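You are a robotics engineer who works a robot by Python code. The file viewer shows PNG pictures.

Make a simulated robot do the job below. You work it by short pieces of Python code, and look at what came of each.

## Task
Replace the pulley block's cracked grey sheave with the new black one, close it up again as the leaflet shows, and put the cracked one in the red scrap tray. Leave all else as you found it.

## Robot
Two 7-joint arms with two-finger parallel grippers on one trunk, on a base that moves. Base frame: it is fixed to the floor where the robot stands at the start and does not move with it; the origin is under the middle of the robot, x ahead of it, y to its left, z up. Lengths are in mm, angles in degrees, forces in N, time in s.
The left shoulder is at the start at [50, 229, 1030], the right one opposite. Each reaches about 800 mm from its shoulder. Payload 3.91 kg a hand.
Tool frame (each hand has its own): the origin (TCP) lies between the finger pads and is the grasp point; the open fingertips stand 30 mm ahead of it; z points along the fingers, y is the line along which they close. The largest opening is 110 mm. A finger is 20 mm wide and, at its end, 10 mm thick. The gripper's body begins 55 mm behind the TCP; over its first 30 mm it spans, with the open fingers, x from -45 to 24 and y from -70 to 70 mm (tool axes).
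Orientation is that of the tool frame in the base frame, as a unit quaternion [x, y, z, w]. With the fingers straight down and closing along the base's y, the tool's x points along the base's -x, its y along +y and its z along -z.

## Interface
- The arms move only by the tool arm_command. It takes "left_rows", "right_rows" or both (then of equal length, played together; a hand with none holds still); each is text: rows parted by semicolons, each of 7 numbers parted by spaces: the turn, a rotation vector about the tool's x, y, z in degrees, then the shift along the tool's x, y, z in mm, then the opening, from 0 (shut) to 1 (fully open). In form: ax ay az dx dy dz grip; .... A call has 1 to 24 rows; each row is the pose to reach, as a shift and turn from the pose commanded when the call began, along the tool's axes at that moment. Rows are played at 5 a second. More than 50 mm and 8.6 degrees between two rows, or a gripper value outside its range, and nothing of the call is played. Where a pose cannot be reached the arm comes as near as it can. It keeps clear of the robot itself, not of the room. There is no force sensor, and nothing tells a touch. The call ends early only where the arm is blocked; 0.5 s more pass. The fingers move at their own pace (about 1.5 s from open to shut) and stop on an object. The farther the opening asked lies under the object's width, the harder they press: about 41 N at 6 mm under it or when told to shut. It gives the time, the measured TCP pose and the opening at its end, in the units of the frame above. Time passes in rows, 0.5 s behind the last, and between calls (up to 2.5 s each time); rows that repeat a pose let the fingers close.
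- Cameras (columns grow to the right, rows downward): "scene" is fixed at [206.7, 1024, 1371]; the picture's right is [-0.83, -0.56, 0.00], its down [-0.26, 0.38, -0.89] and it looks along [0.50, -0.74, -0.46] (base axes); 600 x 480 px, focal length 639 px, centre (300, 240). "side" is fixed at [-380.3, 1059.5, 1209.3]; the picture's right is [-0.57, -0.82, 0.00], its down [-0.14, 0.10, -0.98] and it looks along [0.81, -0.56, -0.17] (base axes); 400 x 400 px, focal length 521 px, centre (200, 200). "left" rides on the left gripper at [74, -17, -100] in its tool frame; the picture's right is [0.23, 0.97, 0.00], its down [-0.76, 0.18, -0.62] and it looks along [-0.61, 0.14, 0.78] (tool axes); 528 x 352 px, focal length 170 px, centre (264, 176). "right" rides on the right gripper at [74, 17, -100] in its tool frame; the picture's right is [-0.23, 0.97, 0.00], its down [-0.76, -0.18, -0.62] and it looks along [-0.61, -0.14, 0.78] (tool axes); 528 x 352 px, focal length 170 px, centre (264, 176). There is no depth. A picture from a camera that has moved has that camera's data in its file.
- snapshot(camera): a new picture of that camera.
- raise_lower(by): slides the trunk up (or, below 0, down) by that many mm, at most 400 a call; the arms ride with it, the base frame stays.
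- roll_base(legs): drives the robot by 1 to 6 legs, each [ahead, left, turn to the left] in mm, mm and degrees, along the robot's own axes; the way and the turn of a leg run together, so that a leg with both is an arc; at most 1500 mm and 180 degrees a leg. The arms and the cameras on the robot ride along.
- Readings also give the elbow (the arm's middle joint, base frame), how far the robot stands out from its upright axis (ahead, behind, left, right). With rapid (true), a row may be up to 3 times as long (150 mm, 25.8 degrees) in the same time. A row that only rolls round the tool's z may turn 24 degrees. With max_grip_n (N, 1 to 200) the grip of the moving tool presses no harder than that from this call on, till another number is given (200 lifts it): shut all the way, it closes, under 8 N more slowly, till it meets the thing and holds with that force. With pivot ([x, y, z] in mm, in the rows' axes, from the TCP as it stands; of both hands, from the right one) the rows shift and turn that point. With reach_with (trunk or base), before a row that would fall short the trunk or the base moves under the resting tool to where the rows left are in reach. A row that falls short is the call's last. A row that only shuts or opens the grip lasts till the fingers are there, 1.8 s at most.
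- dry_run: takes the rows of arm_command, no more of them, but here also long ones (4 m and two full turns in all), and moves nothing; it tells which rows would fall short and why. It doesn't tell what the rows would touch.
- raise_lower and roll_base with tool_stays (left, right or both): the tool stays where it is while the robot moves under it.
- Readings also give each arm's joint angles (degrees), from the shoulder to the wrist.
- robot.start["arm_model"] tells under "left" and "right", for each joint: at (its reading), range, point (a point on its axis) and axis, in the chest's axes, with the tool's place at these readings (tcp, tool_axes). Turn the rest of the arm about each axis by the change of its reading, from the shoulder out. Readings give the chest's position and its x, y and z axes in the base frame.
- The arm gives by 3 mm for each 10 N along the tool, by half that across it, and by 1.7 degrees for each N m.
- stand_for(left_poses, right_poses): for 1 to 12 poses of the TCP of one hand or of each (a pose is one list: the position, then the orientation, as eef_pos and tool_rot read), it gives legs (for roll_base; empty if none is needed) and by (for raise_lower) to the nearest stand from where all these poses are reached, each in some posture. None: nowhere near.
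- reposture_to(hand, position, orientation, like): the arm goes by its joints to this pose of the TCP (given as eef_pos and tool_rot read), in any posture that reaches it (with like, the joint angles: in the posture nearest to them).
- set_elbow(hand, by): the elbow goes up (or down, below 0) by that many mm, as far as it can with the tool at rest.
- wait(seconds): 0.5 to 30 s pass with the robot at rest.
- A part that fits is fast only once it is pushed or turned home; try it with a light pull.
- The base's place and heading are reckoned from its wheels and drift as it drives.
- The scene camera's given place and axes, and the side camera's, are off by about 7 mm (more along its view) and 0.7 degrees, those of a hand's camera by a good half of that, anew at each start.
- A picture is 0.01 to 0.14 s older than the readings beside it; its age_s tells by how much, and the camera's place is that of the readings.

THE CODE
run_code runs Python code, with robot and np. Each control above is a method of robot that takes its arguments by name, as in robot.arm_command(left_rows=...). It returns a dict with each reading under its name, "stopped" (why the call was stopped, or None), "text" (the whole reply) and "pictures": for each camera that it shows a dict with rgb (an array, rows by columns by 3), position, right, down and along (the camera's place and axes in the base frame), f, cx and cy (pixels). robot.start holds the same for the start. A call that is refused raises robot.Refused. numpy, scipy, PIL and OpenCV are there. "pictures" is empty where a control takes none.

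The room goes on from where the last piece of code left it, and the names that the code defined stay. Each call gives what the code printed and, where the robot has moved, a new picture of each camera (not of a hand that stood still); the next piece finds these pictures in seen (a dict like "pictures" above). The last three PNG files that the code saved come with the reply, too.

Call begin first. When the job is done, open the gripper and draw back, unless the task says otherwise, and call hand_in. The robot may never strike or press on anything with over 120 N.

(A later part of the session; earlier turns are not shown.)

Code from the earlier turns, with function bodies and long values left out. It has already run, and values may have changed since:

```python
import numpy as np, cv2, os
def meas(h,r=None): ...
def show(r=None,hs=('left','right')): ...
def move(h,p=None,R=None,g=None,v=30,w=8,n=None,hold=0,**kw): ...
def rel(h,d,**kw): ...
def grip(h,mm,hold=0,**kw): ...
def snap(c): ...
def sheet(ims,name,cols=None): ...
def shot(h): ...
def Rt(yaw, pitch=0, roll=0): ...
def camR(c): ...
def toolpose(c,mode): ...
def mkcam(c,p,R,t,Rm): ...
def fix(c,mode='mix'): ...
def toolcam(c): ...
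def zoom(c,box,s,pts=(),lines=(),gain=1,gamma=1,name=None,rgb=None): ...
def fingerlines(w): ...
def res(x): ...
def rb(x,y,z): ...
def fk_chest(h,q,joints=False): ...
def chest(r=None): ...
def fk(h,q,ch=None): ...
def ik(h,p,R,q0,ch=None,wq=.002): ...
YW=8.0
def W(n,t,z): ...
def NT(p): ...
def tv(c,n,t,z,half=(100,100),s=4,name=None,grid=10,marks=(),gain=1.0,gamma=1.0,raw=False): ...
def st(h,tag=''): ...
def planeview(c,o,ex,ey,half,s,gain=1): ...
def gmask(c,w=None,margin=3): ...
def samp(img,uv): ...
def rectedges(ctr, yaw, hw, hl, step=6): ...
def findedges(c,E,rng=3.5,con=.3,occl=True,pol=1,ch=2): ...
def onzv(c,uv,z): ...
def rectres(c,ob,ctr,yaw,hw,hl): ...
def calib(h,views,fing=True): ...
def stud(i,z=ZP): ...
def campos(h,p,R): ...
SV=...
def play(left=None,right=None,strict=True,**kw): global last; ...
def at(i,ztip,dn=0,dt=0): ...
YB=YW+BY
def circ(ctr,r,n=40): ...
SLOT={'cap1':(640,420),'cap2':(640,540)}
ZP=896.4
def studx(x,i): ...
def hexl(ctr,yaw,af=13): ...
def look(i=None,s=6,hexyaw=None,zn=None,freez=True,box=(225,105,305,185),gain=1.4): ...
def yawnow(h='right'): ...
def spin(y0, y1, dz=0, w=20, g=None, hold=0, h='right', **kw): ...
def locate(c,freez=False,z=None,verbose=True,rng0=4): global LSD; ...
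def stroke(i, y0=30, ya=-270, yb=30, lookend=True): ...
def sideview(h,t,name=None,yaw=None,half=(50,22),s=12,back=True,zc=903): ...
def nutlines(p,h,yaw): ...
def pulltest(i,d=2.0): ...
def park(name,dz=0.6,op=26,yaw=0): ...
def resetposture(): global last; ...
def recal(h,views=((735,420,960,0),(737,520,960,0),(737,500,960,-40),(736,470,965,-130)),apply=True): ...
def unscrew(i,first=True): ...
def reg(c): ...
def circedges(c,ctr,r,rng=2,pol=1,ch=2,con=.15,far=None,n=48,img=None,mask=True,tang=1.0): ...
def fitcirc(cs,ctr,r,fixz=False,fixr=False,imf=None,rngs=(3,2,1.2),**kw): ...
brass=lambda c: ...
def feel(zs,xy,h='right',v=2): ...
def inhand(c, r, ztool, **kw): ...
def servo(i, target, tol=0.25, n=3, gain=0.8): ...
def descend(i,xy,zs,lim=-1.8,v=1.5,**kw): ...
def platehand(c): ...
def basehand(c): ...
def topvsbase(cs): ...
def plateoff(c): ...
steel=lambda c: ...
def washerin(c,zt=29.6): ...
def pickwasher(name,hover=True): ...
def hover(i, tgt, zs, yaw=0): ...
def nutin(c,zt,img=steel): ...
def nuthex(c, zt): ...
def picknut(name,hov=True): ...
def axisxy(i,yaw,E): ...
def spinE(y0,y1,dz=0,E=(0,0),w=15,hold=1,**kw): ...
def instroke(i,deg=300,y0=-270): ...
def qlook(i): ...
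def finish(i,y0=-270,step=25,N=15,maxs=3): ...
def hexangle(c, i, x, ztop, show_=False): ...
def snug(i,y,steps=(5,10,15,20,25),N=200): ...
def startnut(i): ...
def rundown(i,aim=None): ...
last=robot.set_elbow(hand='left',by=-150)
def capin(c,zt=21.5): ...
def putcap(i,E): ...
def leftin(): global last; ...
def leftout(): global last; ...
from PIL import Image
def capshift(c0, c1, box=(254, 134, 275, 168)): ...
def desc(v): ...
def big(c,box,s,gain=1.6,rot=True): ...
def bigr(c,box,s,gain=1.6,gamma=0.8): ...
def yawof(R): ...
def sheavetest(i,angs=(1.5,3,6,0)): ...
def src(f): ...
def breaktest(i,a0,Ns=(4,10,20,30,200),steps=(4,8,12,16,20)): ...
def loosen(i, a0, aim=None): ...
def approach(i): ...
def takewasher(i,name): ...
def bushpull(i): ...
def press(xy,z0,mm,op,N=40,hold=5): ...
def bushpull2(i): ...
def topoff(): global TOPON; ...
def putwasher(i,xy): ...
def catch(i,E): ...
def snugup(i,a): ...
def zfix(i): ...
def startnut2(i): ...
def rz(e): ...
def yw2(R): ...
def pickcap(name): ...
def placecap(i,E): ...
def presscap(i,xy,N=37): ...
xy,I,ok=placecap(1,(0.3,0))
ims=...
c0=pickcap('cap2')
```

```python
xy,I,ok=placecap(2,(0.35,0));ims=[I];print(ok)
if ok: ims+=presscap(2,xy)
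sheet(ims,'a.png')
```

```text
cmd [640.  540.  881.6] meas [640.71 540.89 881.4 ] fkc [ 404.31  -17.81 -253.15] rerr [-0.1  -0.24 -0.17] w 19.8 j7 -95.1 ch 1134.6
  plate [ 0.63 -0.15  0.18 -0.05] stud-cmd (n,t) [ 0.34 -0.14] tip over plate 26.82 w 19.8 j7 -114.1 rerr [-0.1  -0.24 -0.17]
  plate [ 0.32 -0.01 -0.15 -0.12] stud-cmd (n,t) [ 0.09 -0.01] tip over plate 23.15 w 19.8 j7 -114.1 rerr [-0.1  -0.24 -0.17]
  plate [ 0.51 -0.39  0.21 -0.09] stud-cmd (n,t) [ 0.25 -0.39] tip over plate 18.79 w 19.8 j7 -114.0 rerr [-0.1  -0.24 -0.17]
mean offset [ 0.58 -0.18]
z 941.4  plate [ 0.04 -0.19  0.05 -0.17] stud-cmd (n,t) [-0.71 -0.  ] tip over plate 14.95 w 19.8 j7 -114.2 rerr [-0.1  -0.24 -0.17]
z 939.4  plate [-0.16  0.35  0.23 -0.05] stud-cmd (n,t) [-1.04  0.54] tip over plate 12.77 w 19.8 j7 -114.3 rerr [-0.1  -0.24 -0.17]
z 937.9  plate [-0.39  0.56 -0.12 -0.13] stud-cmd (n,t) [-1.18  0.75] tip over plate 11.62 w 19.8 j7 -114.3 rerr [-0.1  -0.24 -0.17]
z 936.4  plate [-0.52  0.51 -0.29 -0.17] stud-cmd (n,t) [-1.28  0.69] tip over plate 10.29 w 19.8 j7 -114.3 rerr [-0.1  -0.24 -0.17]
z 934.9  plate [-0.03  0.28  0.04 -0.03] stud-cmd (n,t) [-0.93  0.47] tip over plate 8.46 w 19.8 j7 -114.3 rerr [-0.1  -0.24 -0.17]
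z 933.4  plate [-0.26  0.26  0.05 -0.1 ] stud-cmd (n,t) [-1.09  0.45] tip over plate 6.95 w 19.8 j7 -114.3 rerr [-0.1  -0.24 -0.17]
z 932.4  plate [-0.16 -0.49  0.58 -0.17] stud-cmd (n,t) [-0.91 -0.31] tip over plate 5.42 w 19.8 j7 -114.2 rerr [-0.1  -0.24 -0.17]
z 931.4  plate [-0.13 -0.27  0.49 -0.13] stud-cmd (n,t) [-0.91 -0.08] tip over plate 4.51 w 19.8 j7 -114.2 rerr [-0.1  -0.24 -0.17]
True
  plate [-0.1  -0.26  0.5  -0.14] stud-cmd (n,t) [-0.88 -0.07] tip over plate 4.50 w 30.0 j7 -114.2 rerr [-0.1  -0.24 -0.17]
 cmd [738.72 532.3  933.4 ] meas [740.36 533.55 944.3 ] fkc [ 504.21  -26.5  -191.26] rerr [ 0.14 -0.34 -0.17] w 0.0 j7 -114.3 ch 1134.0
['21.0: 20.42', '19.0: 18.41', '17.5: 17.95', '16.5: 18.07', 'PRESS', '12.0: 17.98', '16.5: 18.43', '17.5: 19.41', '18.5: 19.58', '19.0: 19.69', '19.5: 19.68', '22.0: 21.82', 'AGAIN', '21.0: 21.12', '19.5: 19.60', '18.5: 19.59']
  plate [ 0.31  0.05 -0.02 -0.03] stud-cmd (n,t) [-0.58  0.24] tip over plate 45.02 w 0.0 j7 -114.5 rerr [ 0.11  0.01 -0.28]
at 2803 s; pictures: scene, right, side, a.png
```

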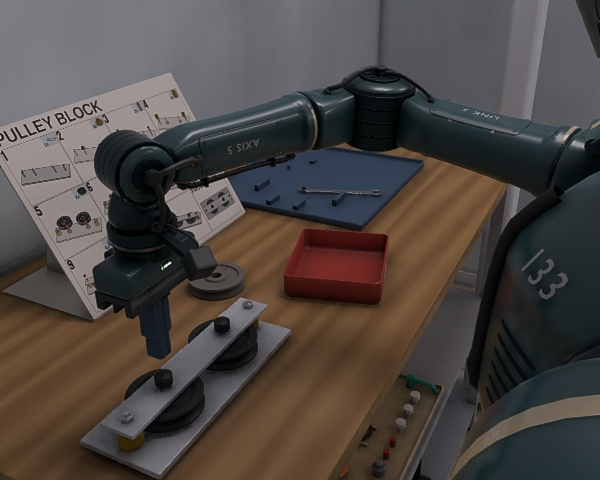

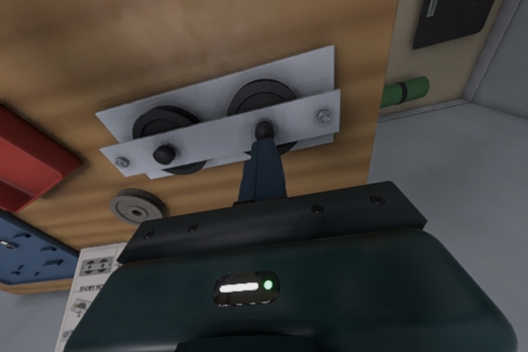

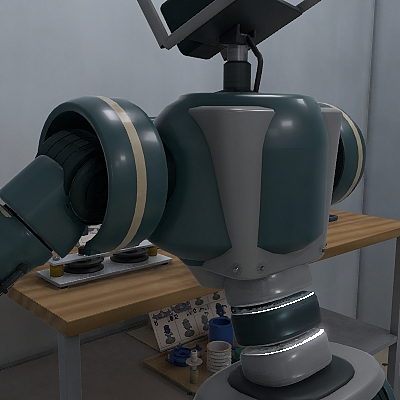

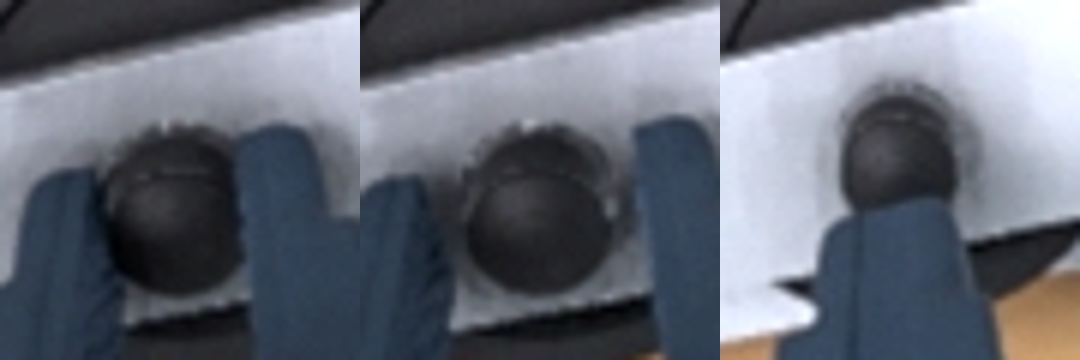

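```python
move('right',at(2,945),v=10)
move('right',W(690,170,1020),Rt(YB),v=30,hold=1)
resetposture_dummy=None
leftin()
move('left',W(765,560,968),Rt(0,68),v=20,hold=3);cS0=shot('left')
move('left',W(765,400,968),Rt(-8,68),v=20,hold=3);cS1=shot('left')
def side(c): return bigr(c,(130,0,400,110),4,gain=1.5,gamma=0.85)
sheet([side(SV[1]),side(cS1),side(SV[0]),side(cS0)],'a.png',cols=1)
leftout()
```

```text
at 2825 s; pictures: scene, right, side, a.png
```

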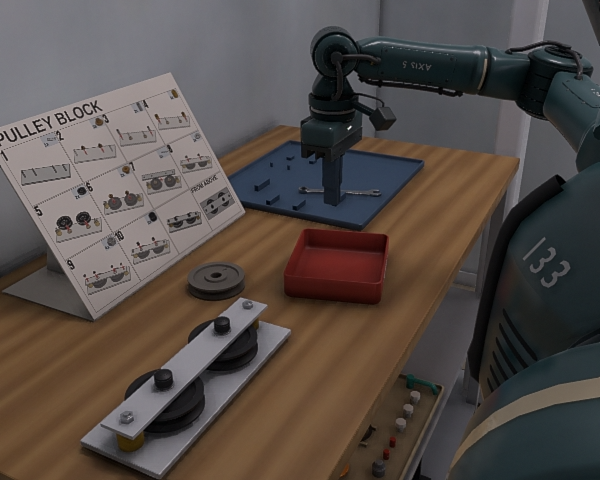

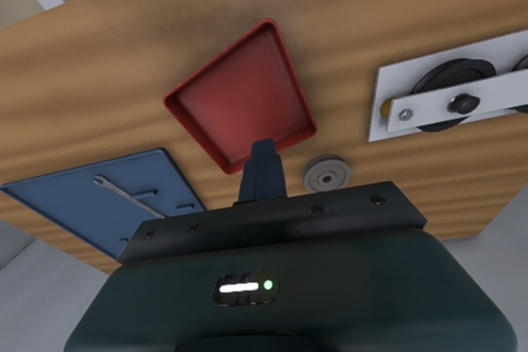

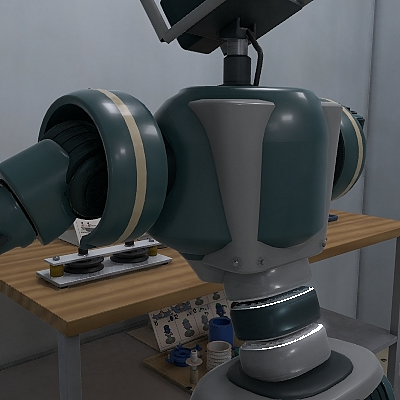

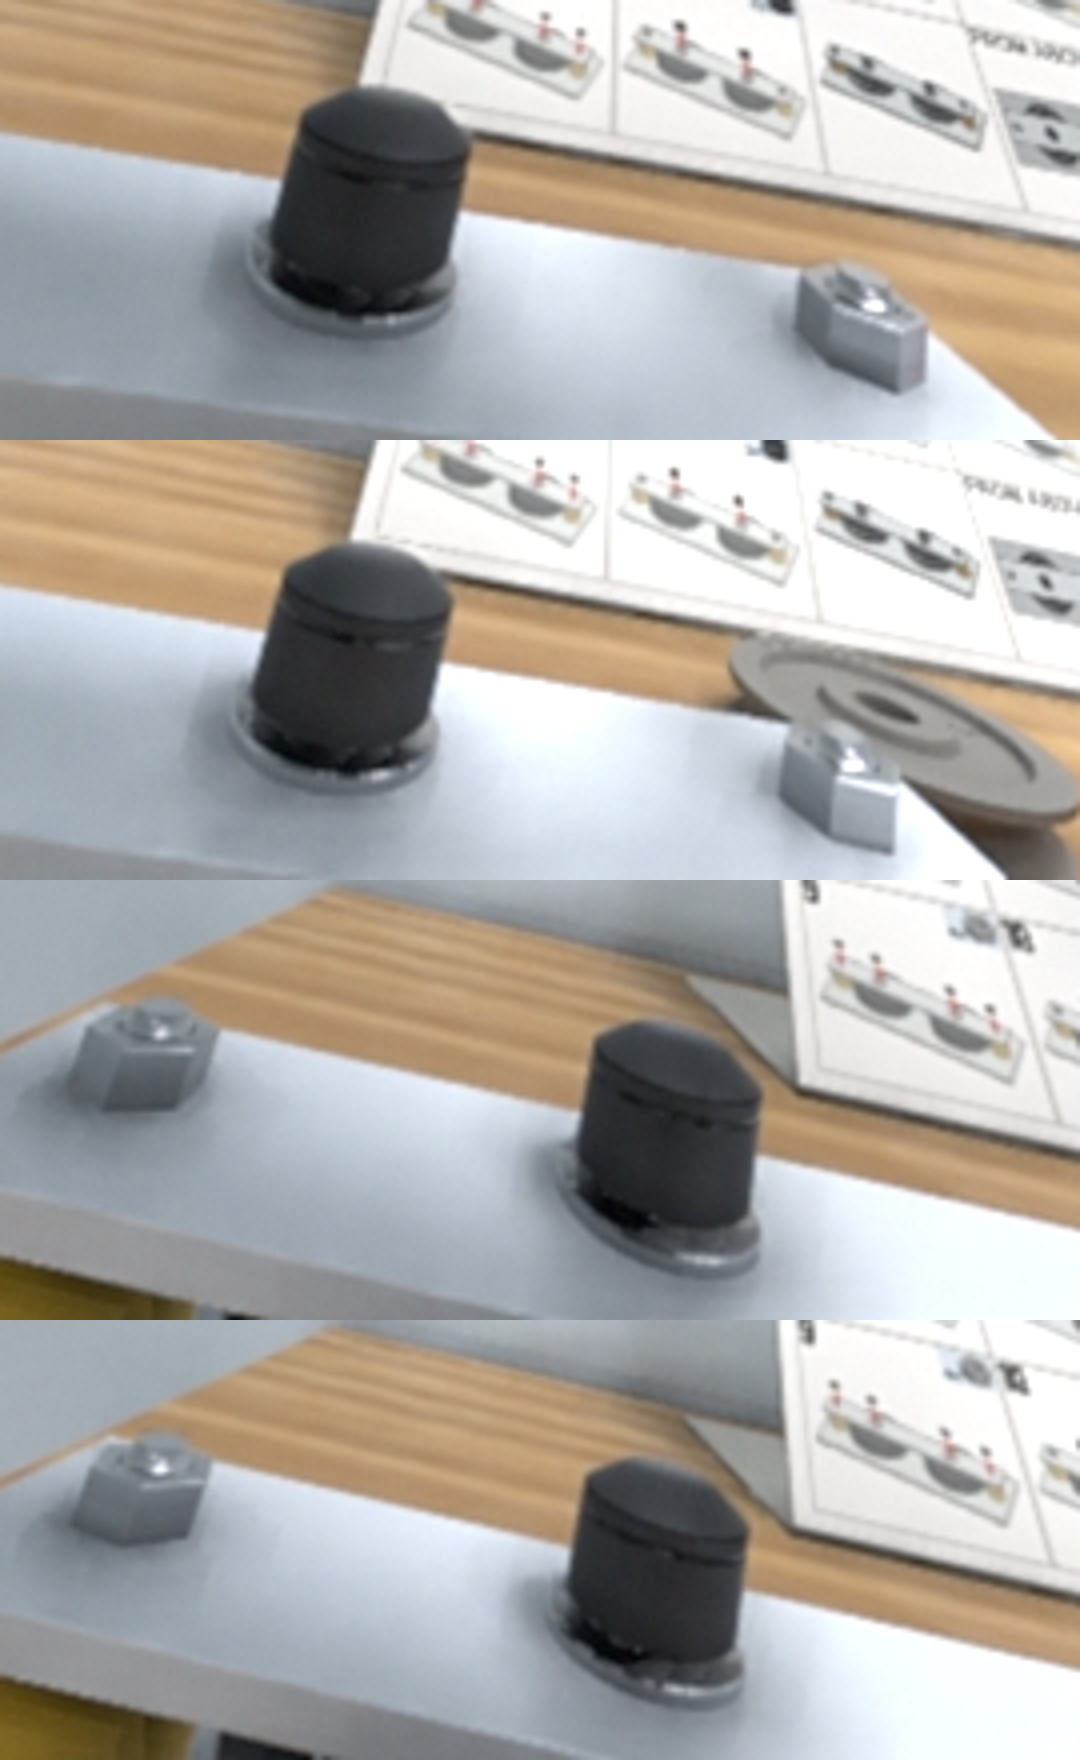

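```python
c=fix(shot('right'))
I=tv(c,720,170,892,half=(170,170),s=3,name='a.png',grid=20)
move('right',W(850,255,985),Rt(YB-90),g=106/110,v=20,hold=2)
c2=fix(shot('right'))
I=tv(c2,850,255,869,half=(80,80),s=5,name='b.png',grid=10)
```

```text
at 2829 s; pictures: scene, right, side, a.png, b.png
```

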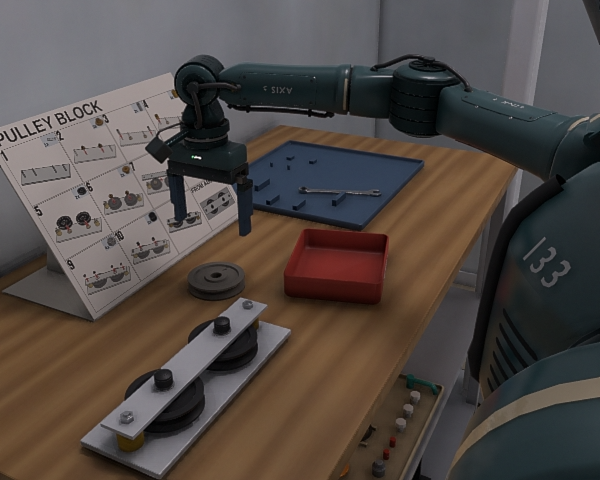

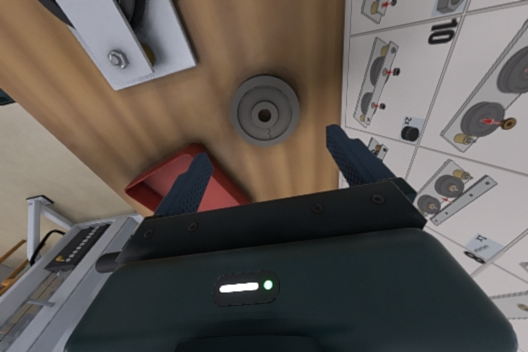

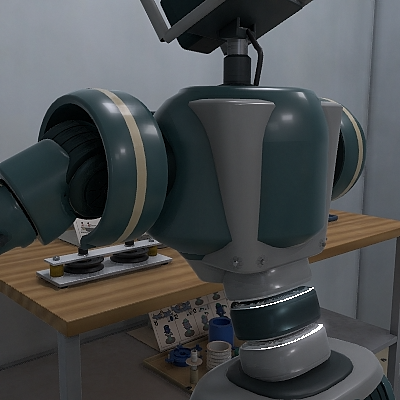

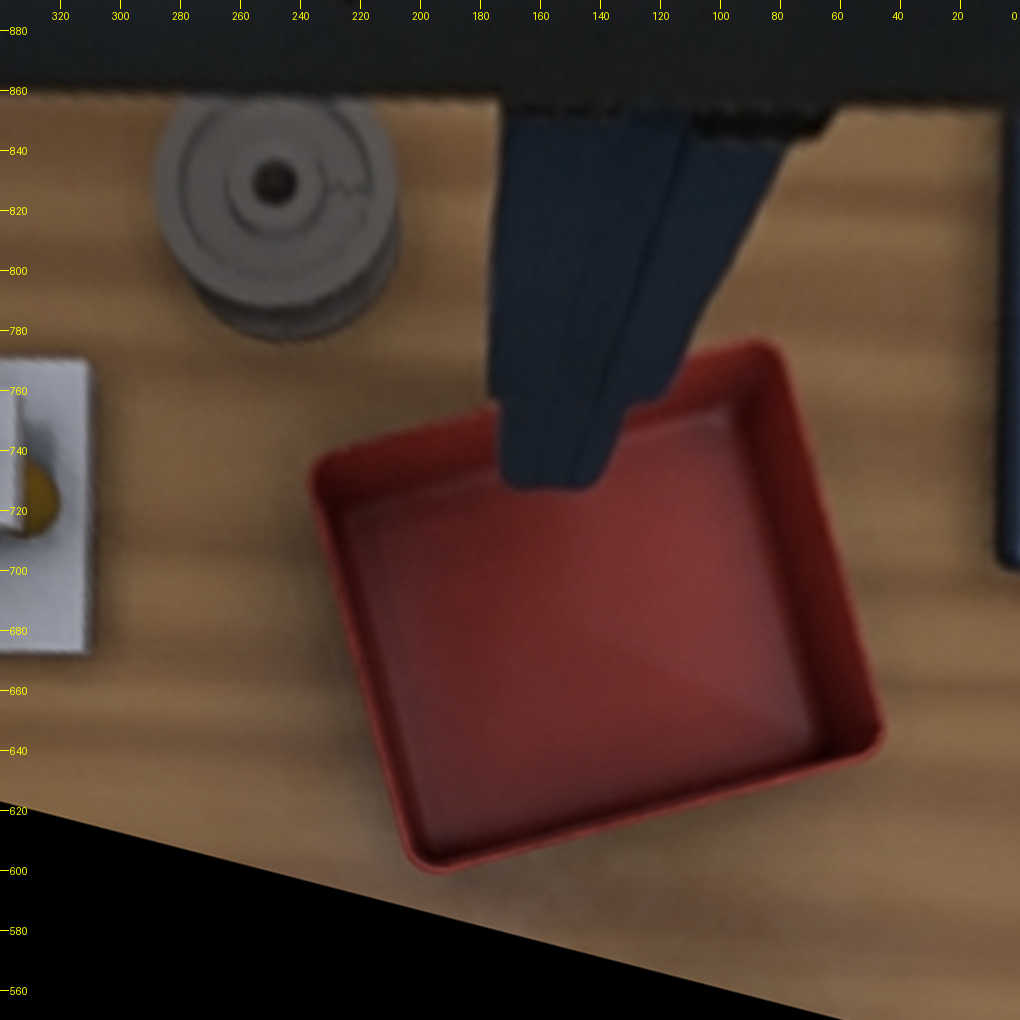

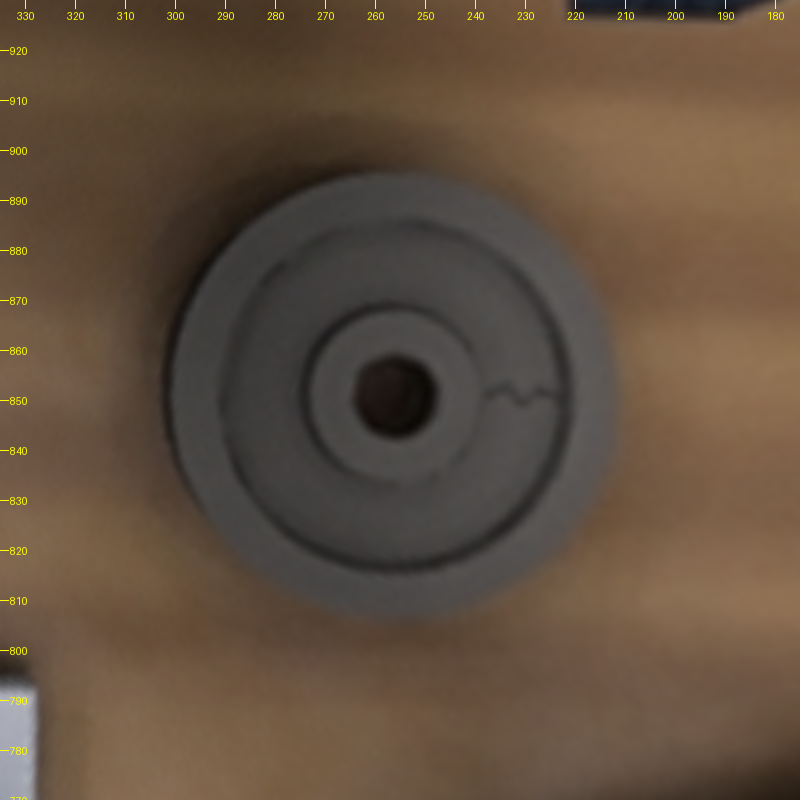

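```python
move('right',W(851,256,910),v=15,hold=1)
move('right',W(851,256,882),v=5,hold=2);st('right')
grip('right',80,hold=4);st('right')
assert 86<last['right_grip_width']<91
move('right',W(851,256,895),v=3);move('right',W(851,256,960),v=12,hold=1)
move('right',W(770,200,960),Rt(YW-58),v=15)
move('right',W(688,141,960),Rt(YW-26),v=15,hold=2);st('right')
c=fix(shot('right'))
I=tv(c,688,141,892,half=(130,130),s=3,name='a.png',grid=20)
```

```text
cmd [851. 256. 882.] meas [849.22 256.2  882.9 ] fkc [ 612.73 -305.45 -257.83] rerr [-0.15 -0.17 -0.4 ] w 106.3 j7 -70.7 ch 1140.4
 cmd [851. 256. 882.] meas [849.12 256.22 882.8 ] fkc [ 612.69 -305.09 -257.83] rerr [-0.15 -0.17 -0.4 ] w 89.1 j7 -70.7 ch 1140.3
 cmd [688. 141. 960.] meas [687.52 141.79 961.2 ] fkc [ 449.37 -418.01 -176.84] rerr [-0.13 -0.1  -0.06] w 89.1 j7 -130.3 ch 1138.0
at 2841 s; pictures: scene, right, side, a.png
```

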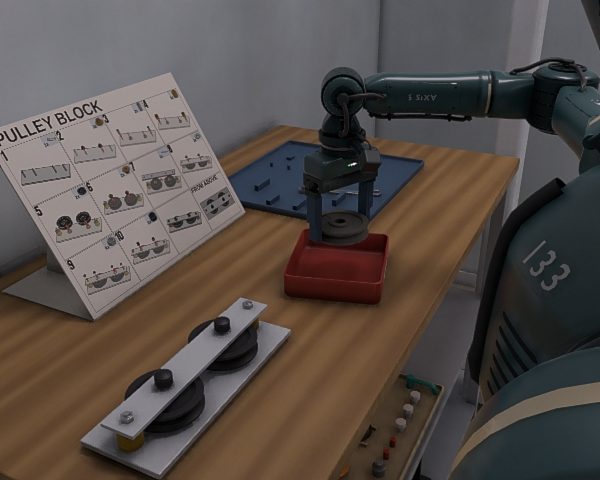

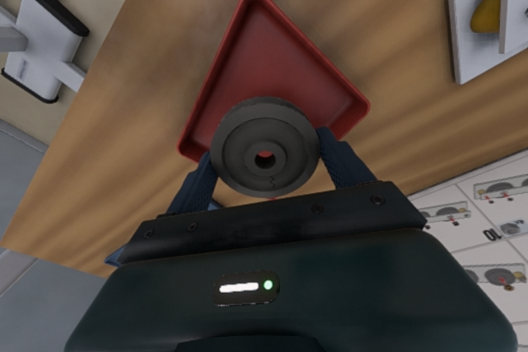

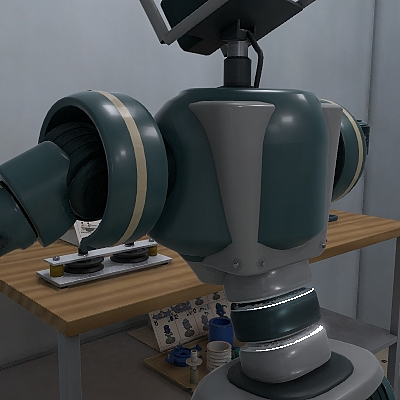

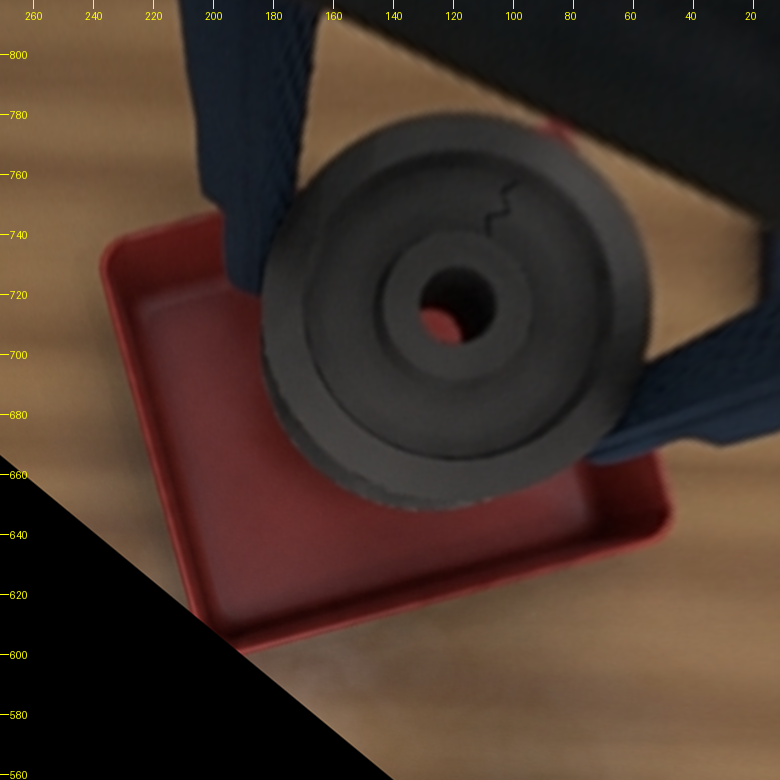

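```python
move('right',W(688,141,905),v=8,hold=2);st('right')
move('right',W(688,141,890),v=3,hold=2);st('right')
for z in [888,886.5,885,883.8,882.6]:
    move('right',W(688,141,z),v=1,hold=2);st('right')
    if meas('right')[0][2]-z>2.2: break
cA=shot('right')
grip('right',102,hold=4);cB=shot('right');st('right')
rel('right',[0,0,15],v=4);move('right',W(688,141,990),v=12,hold=2)
c=fix(shot('right'))
sheet([zoom(cA,(170,70,370,220),3,gain=1.5),zoom(cB,(170,70,370,220),3,gain=1.5)],'b.png')
I=tv(c,688,141,872,half=(130,130),s=3,name='a.png',grid=20)
```

```text
cmd [688. 141. 905.] meas [686.75 140.59 905.9 ] fkc [ 449.06 -417.96 -236.22] rerr [-0.24 -0.08 -0.19] w 89.1 j7 -130.2 ch 1141.6
 cmd [688. 141. 890.] meas [686.89 140.17 890.9 ] fkc [ 448.8  -419.11 -251.61] rerr [-0.24 -0.08 -0.19] w 89.1 j7 -130.3 ch 1141.6
 cmd [688. 141. 888.] meas [687.96 141.33 888.6 ] fkc [ 449.04 -418.85 -253.73] rerr [-0.13 -0.1  -0.19] w 89.1 j7 -130.3 ch 1141.6
 cmd [688.  141.  886.5] meas [688.02 140.31 886.3 ] fkc [ 449.42 -417.87 -254.99] rerr [-0.24 -0.08 -0.19] w 89.1 j7 -130.4 ch 1141.6
 cmd [688. 141. 885.] meas [688.04 140.41 886.1 ] fkc [ 449.67 -418.2  -255.12] rerr [-0.04 -0.23 -0.19] w 89.1 j7 -130.4 ch 1141.7
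 cmd [688.  141.  883.8] meas [688.04 140.41 886.1 ] fkc [ 449.72 -418.63 -255.83] rerr [ 0.08 -0.24 -0.19] w 89.1 j7 -130.5 ch 1141.7
 cmd [688.  141.  883.8] meas [687.48 140.79 884.3 ] fkc [ 449.71 -418.11 -257.06] rerr [ 0.08 -0.24 -0.19] w 102.2 j7 -130.4 ch 1141.6
at 2852 s; pictures: scene, right, side, b.png, a.png
```

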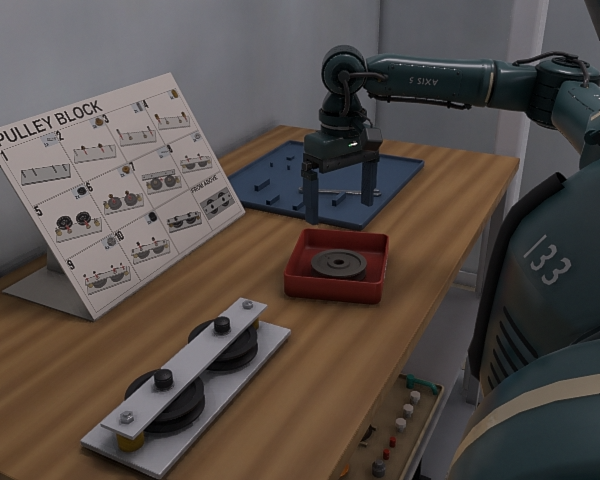

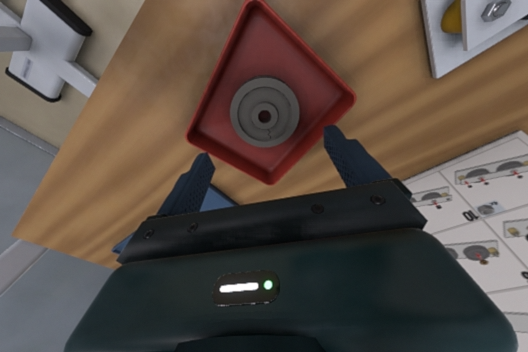

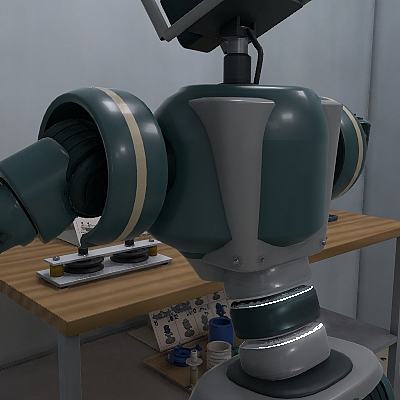

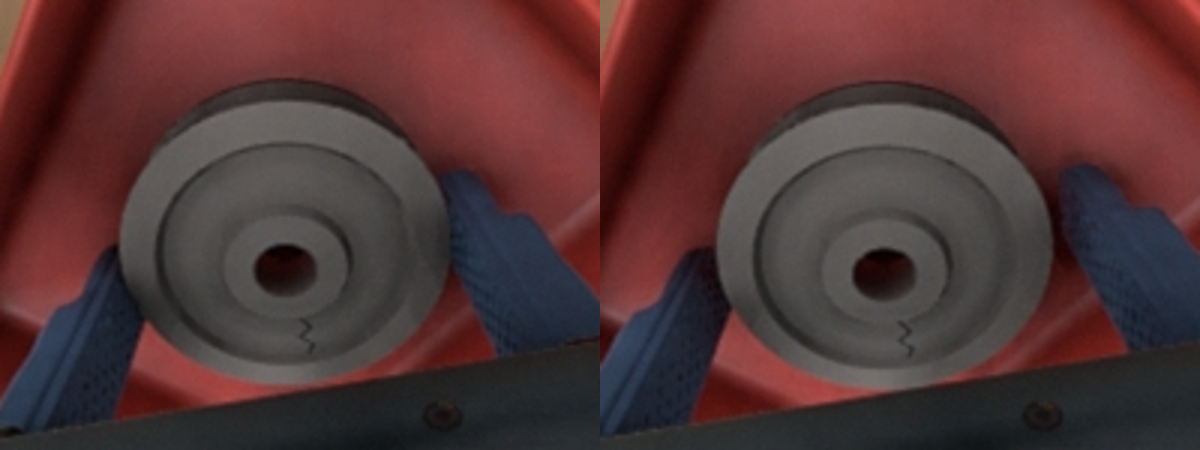

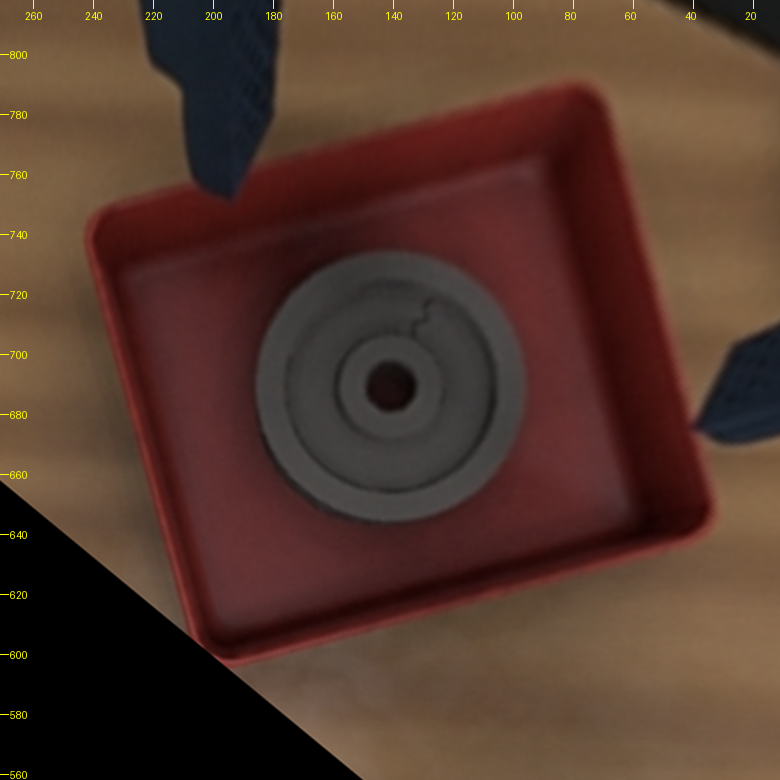

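```python
move('right',W(700,300,1030),Rt(YB),g=1.0,v=25)
move('right',W(737,472,1000),v=25,hold=2);c=fix(shot('right'));print(locate(c,True))
I=tv(c,737,472,896,half=(90,180),s=3,name='b.png',grid=20)
move('right',W(640,300,1080),v=25);move('right',W(560,200,1100),v=25,hold=2)
robot.wait(seconds=3)
s=robot.snapshot(camera='scene')['pictures']['scene']['rgb']
Image.fromarray(np.hstack([robot.start['pictures']['scene']['rgb'],s])).resize((1800,720),Image.LANCZOS).save('a.png')
show()
```

```text
plate d(n,t,z,yaw) [-0.01  0.53 -0.32 -0.04] sd [0.05 0.06 0.08 0.04] 49 95
[736.79 473.03 896.08  -0.99]
left p [630.7 975.2 958.9] err [ 0.57 -2.01 -1.1 ] rerr [-0.43 -0.05  0.09] w 109.9 q [21.5, 61.0, -25.8, 120.8, -155.3, 56.8, -131.4]
right p [ 526.4  277.6 1100. ] err [-0.32  1.61  0.  ] rerr [-0.11 -0.12 -0.17] w 110.1 q [109.7, 81.3, -79.8, 120.9, -71.2, 113.4, -134.7]
at 2863 s; pictures: scene, right, side, b.png, a.png
```

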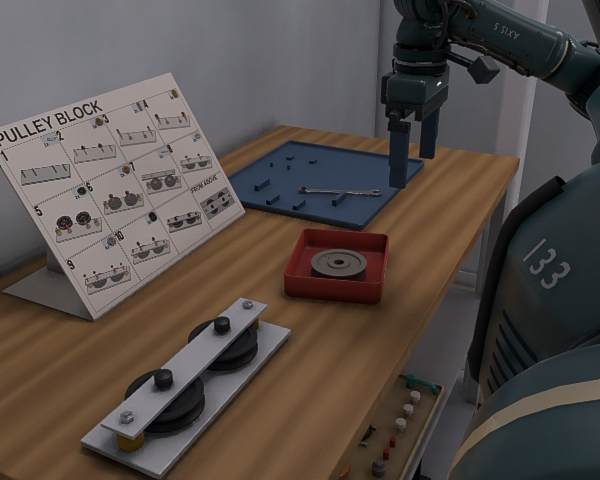

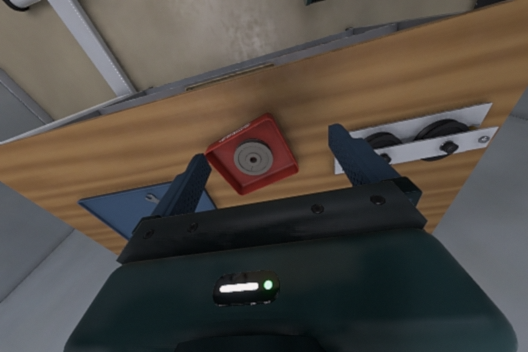

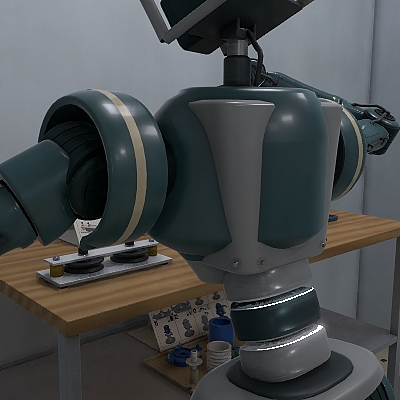

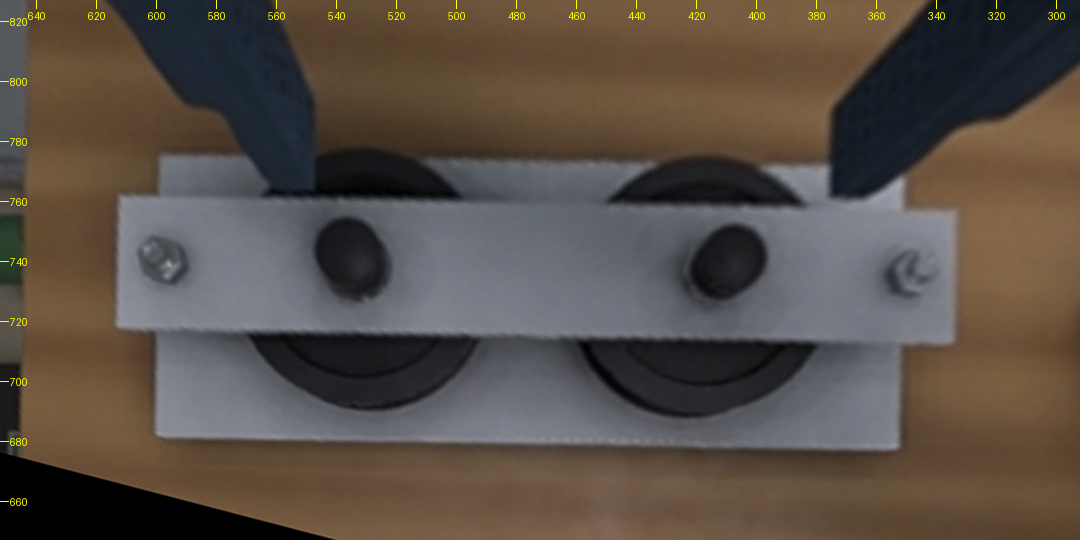

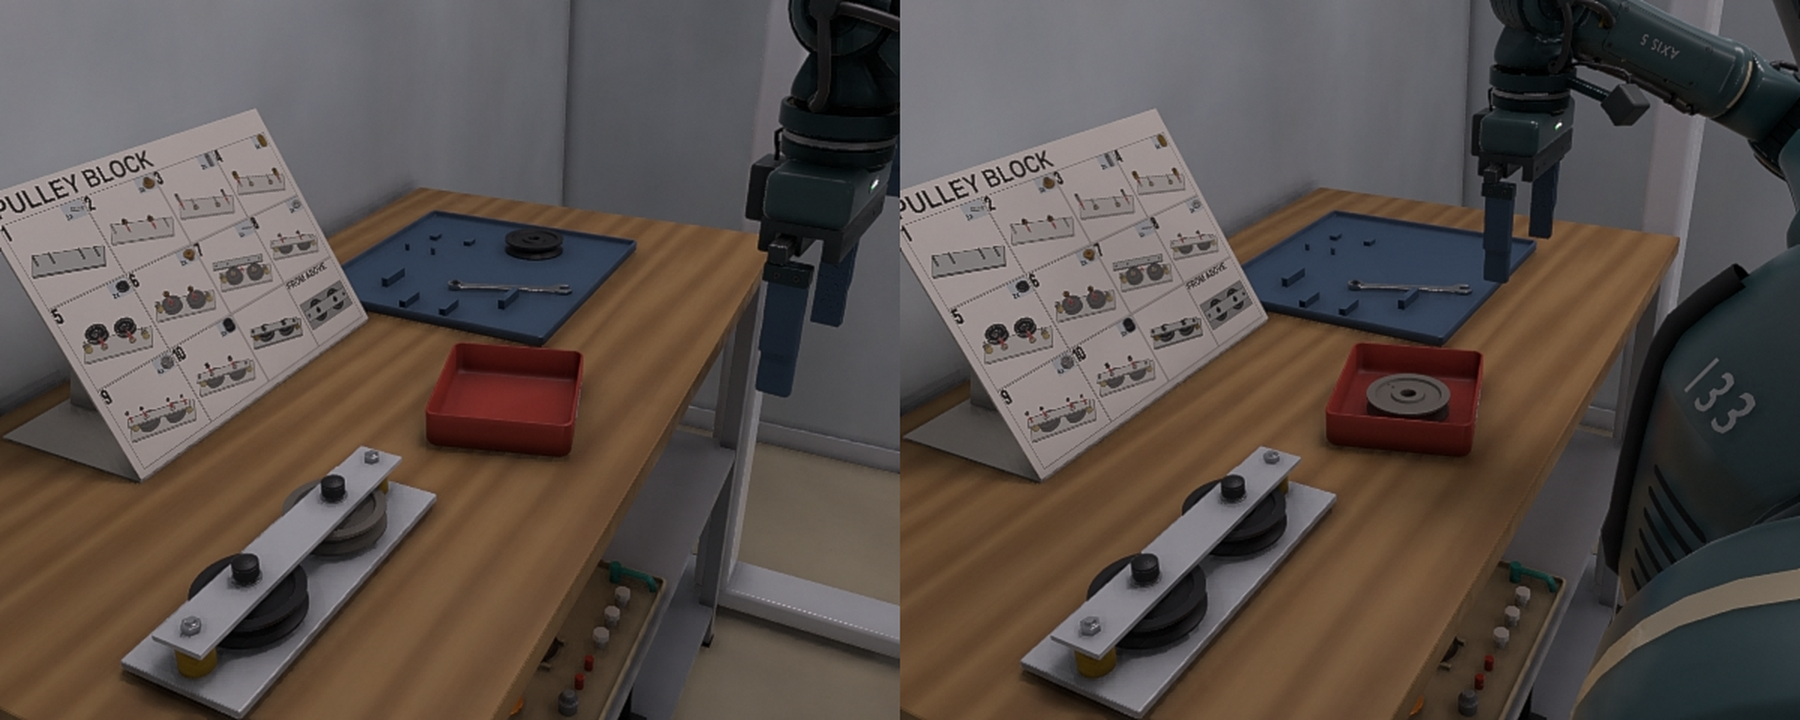

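Request:
hand_in()

```text
Handed in.
```

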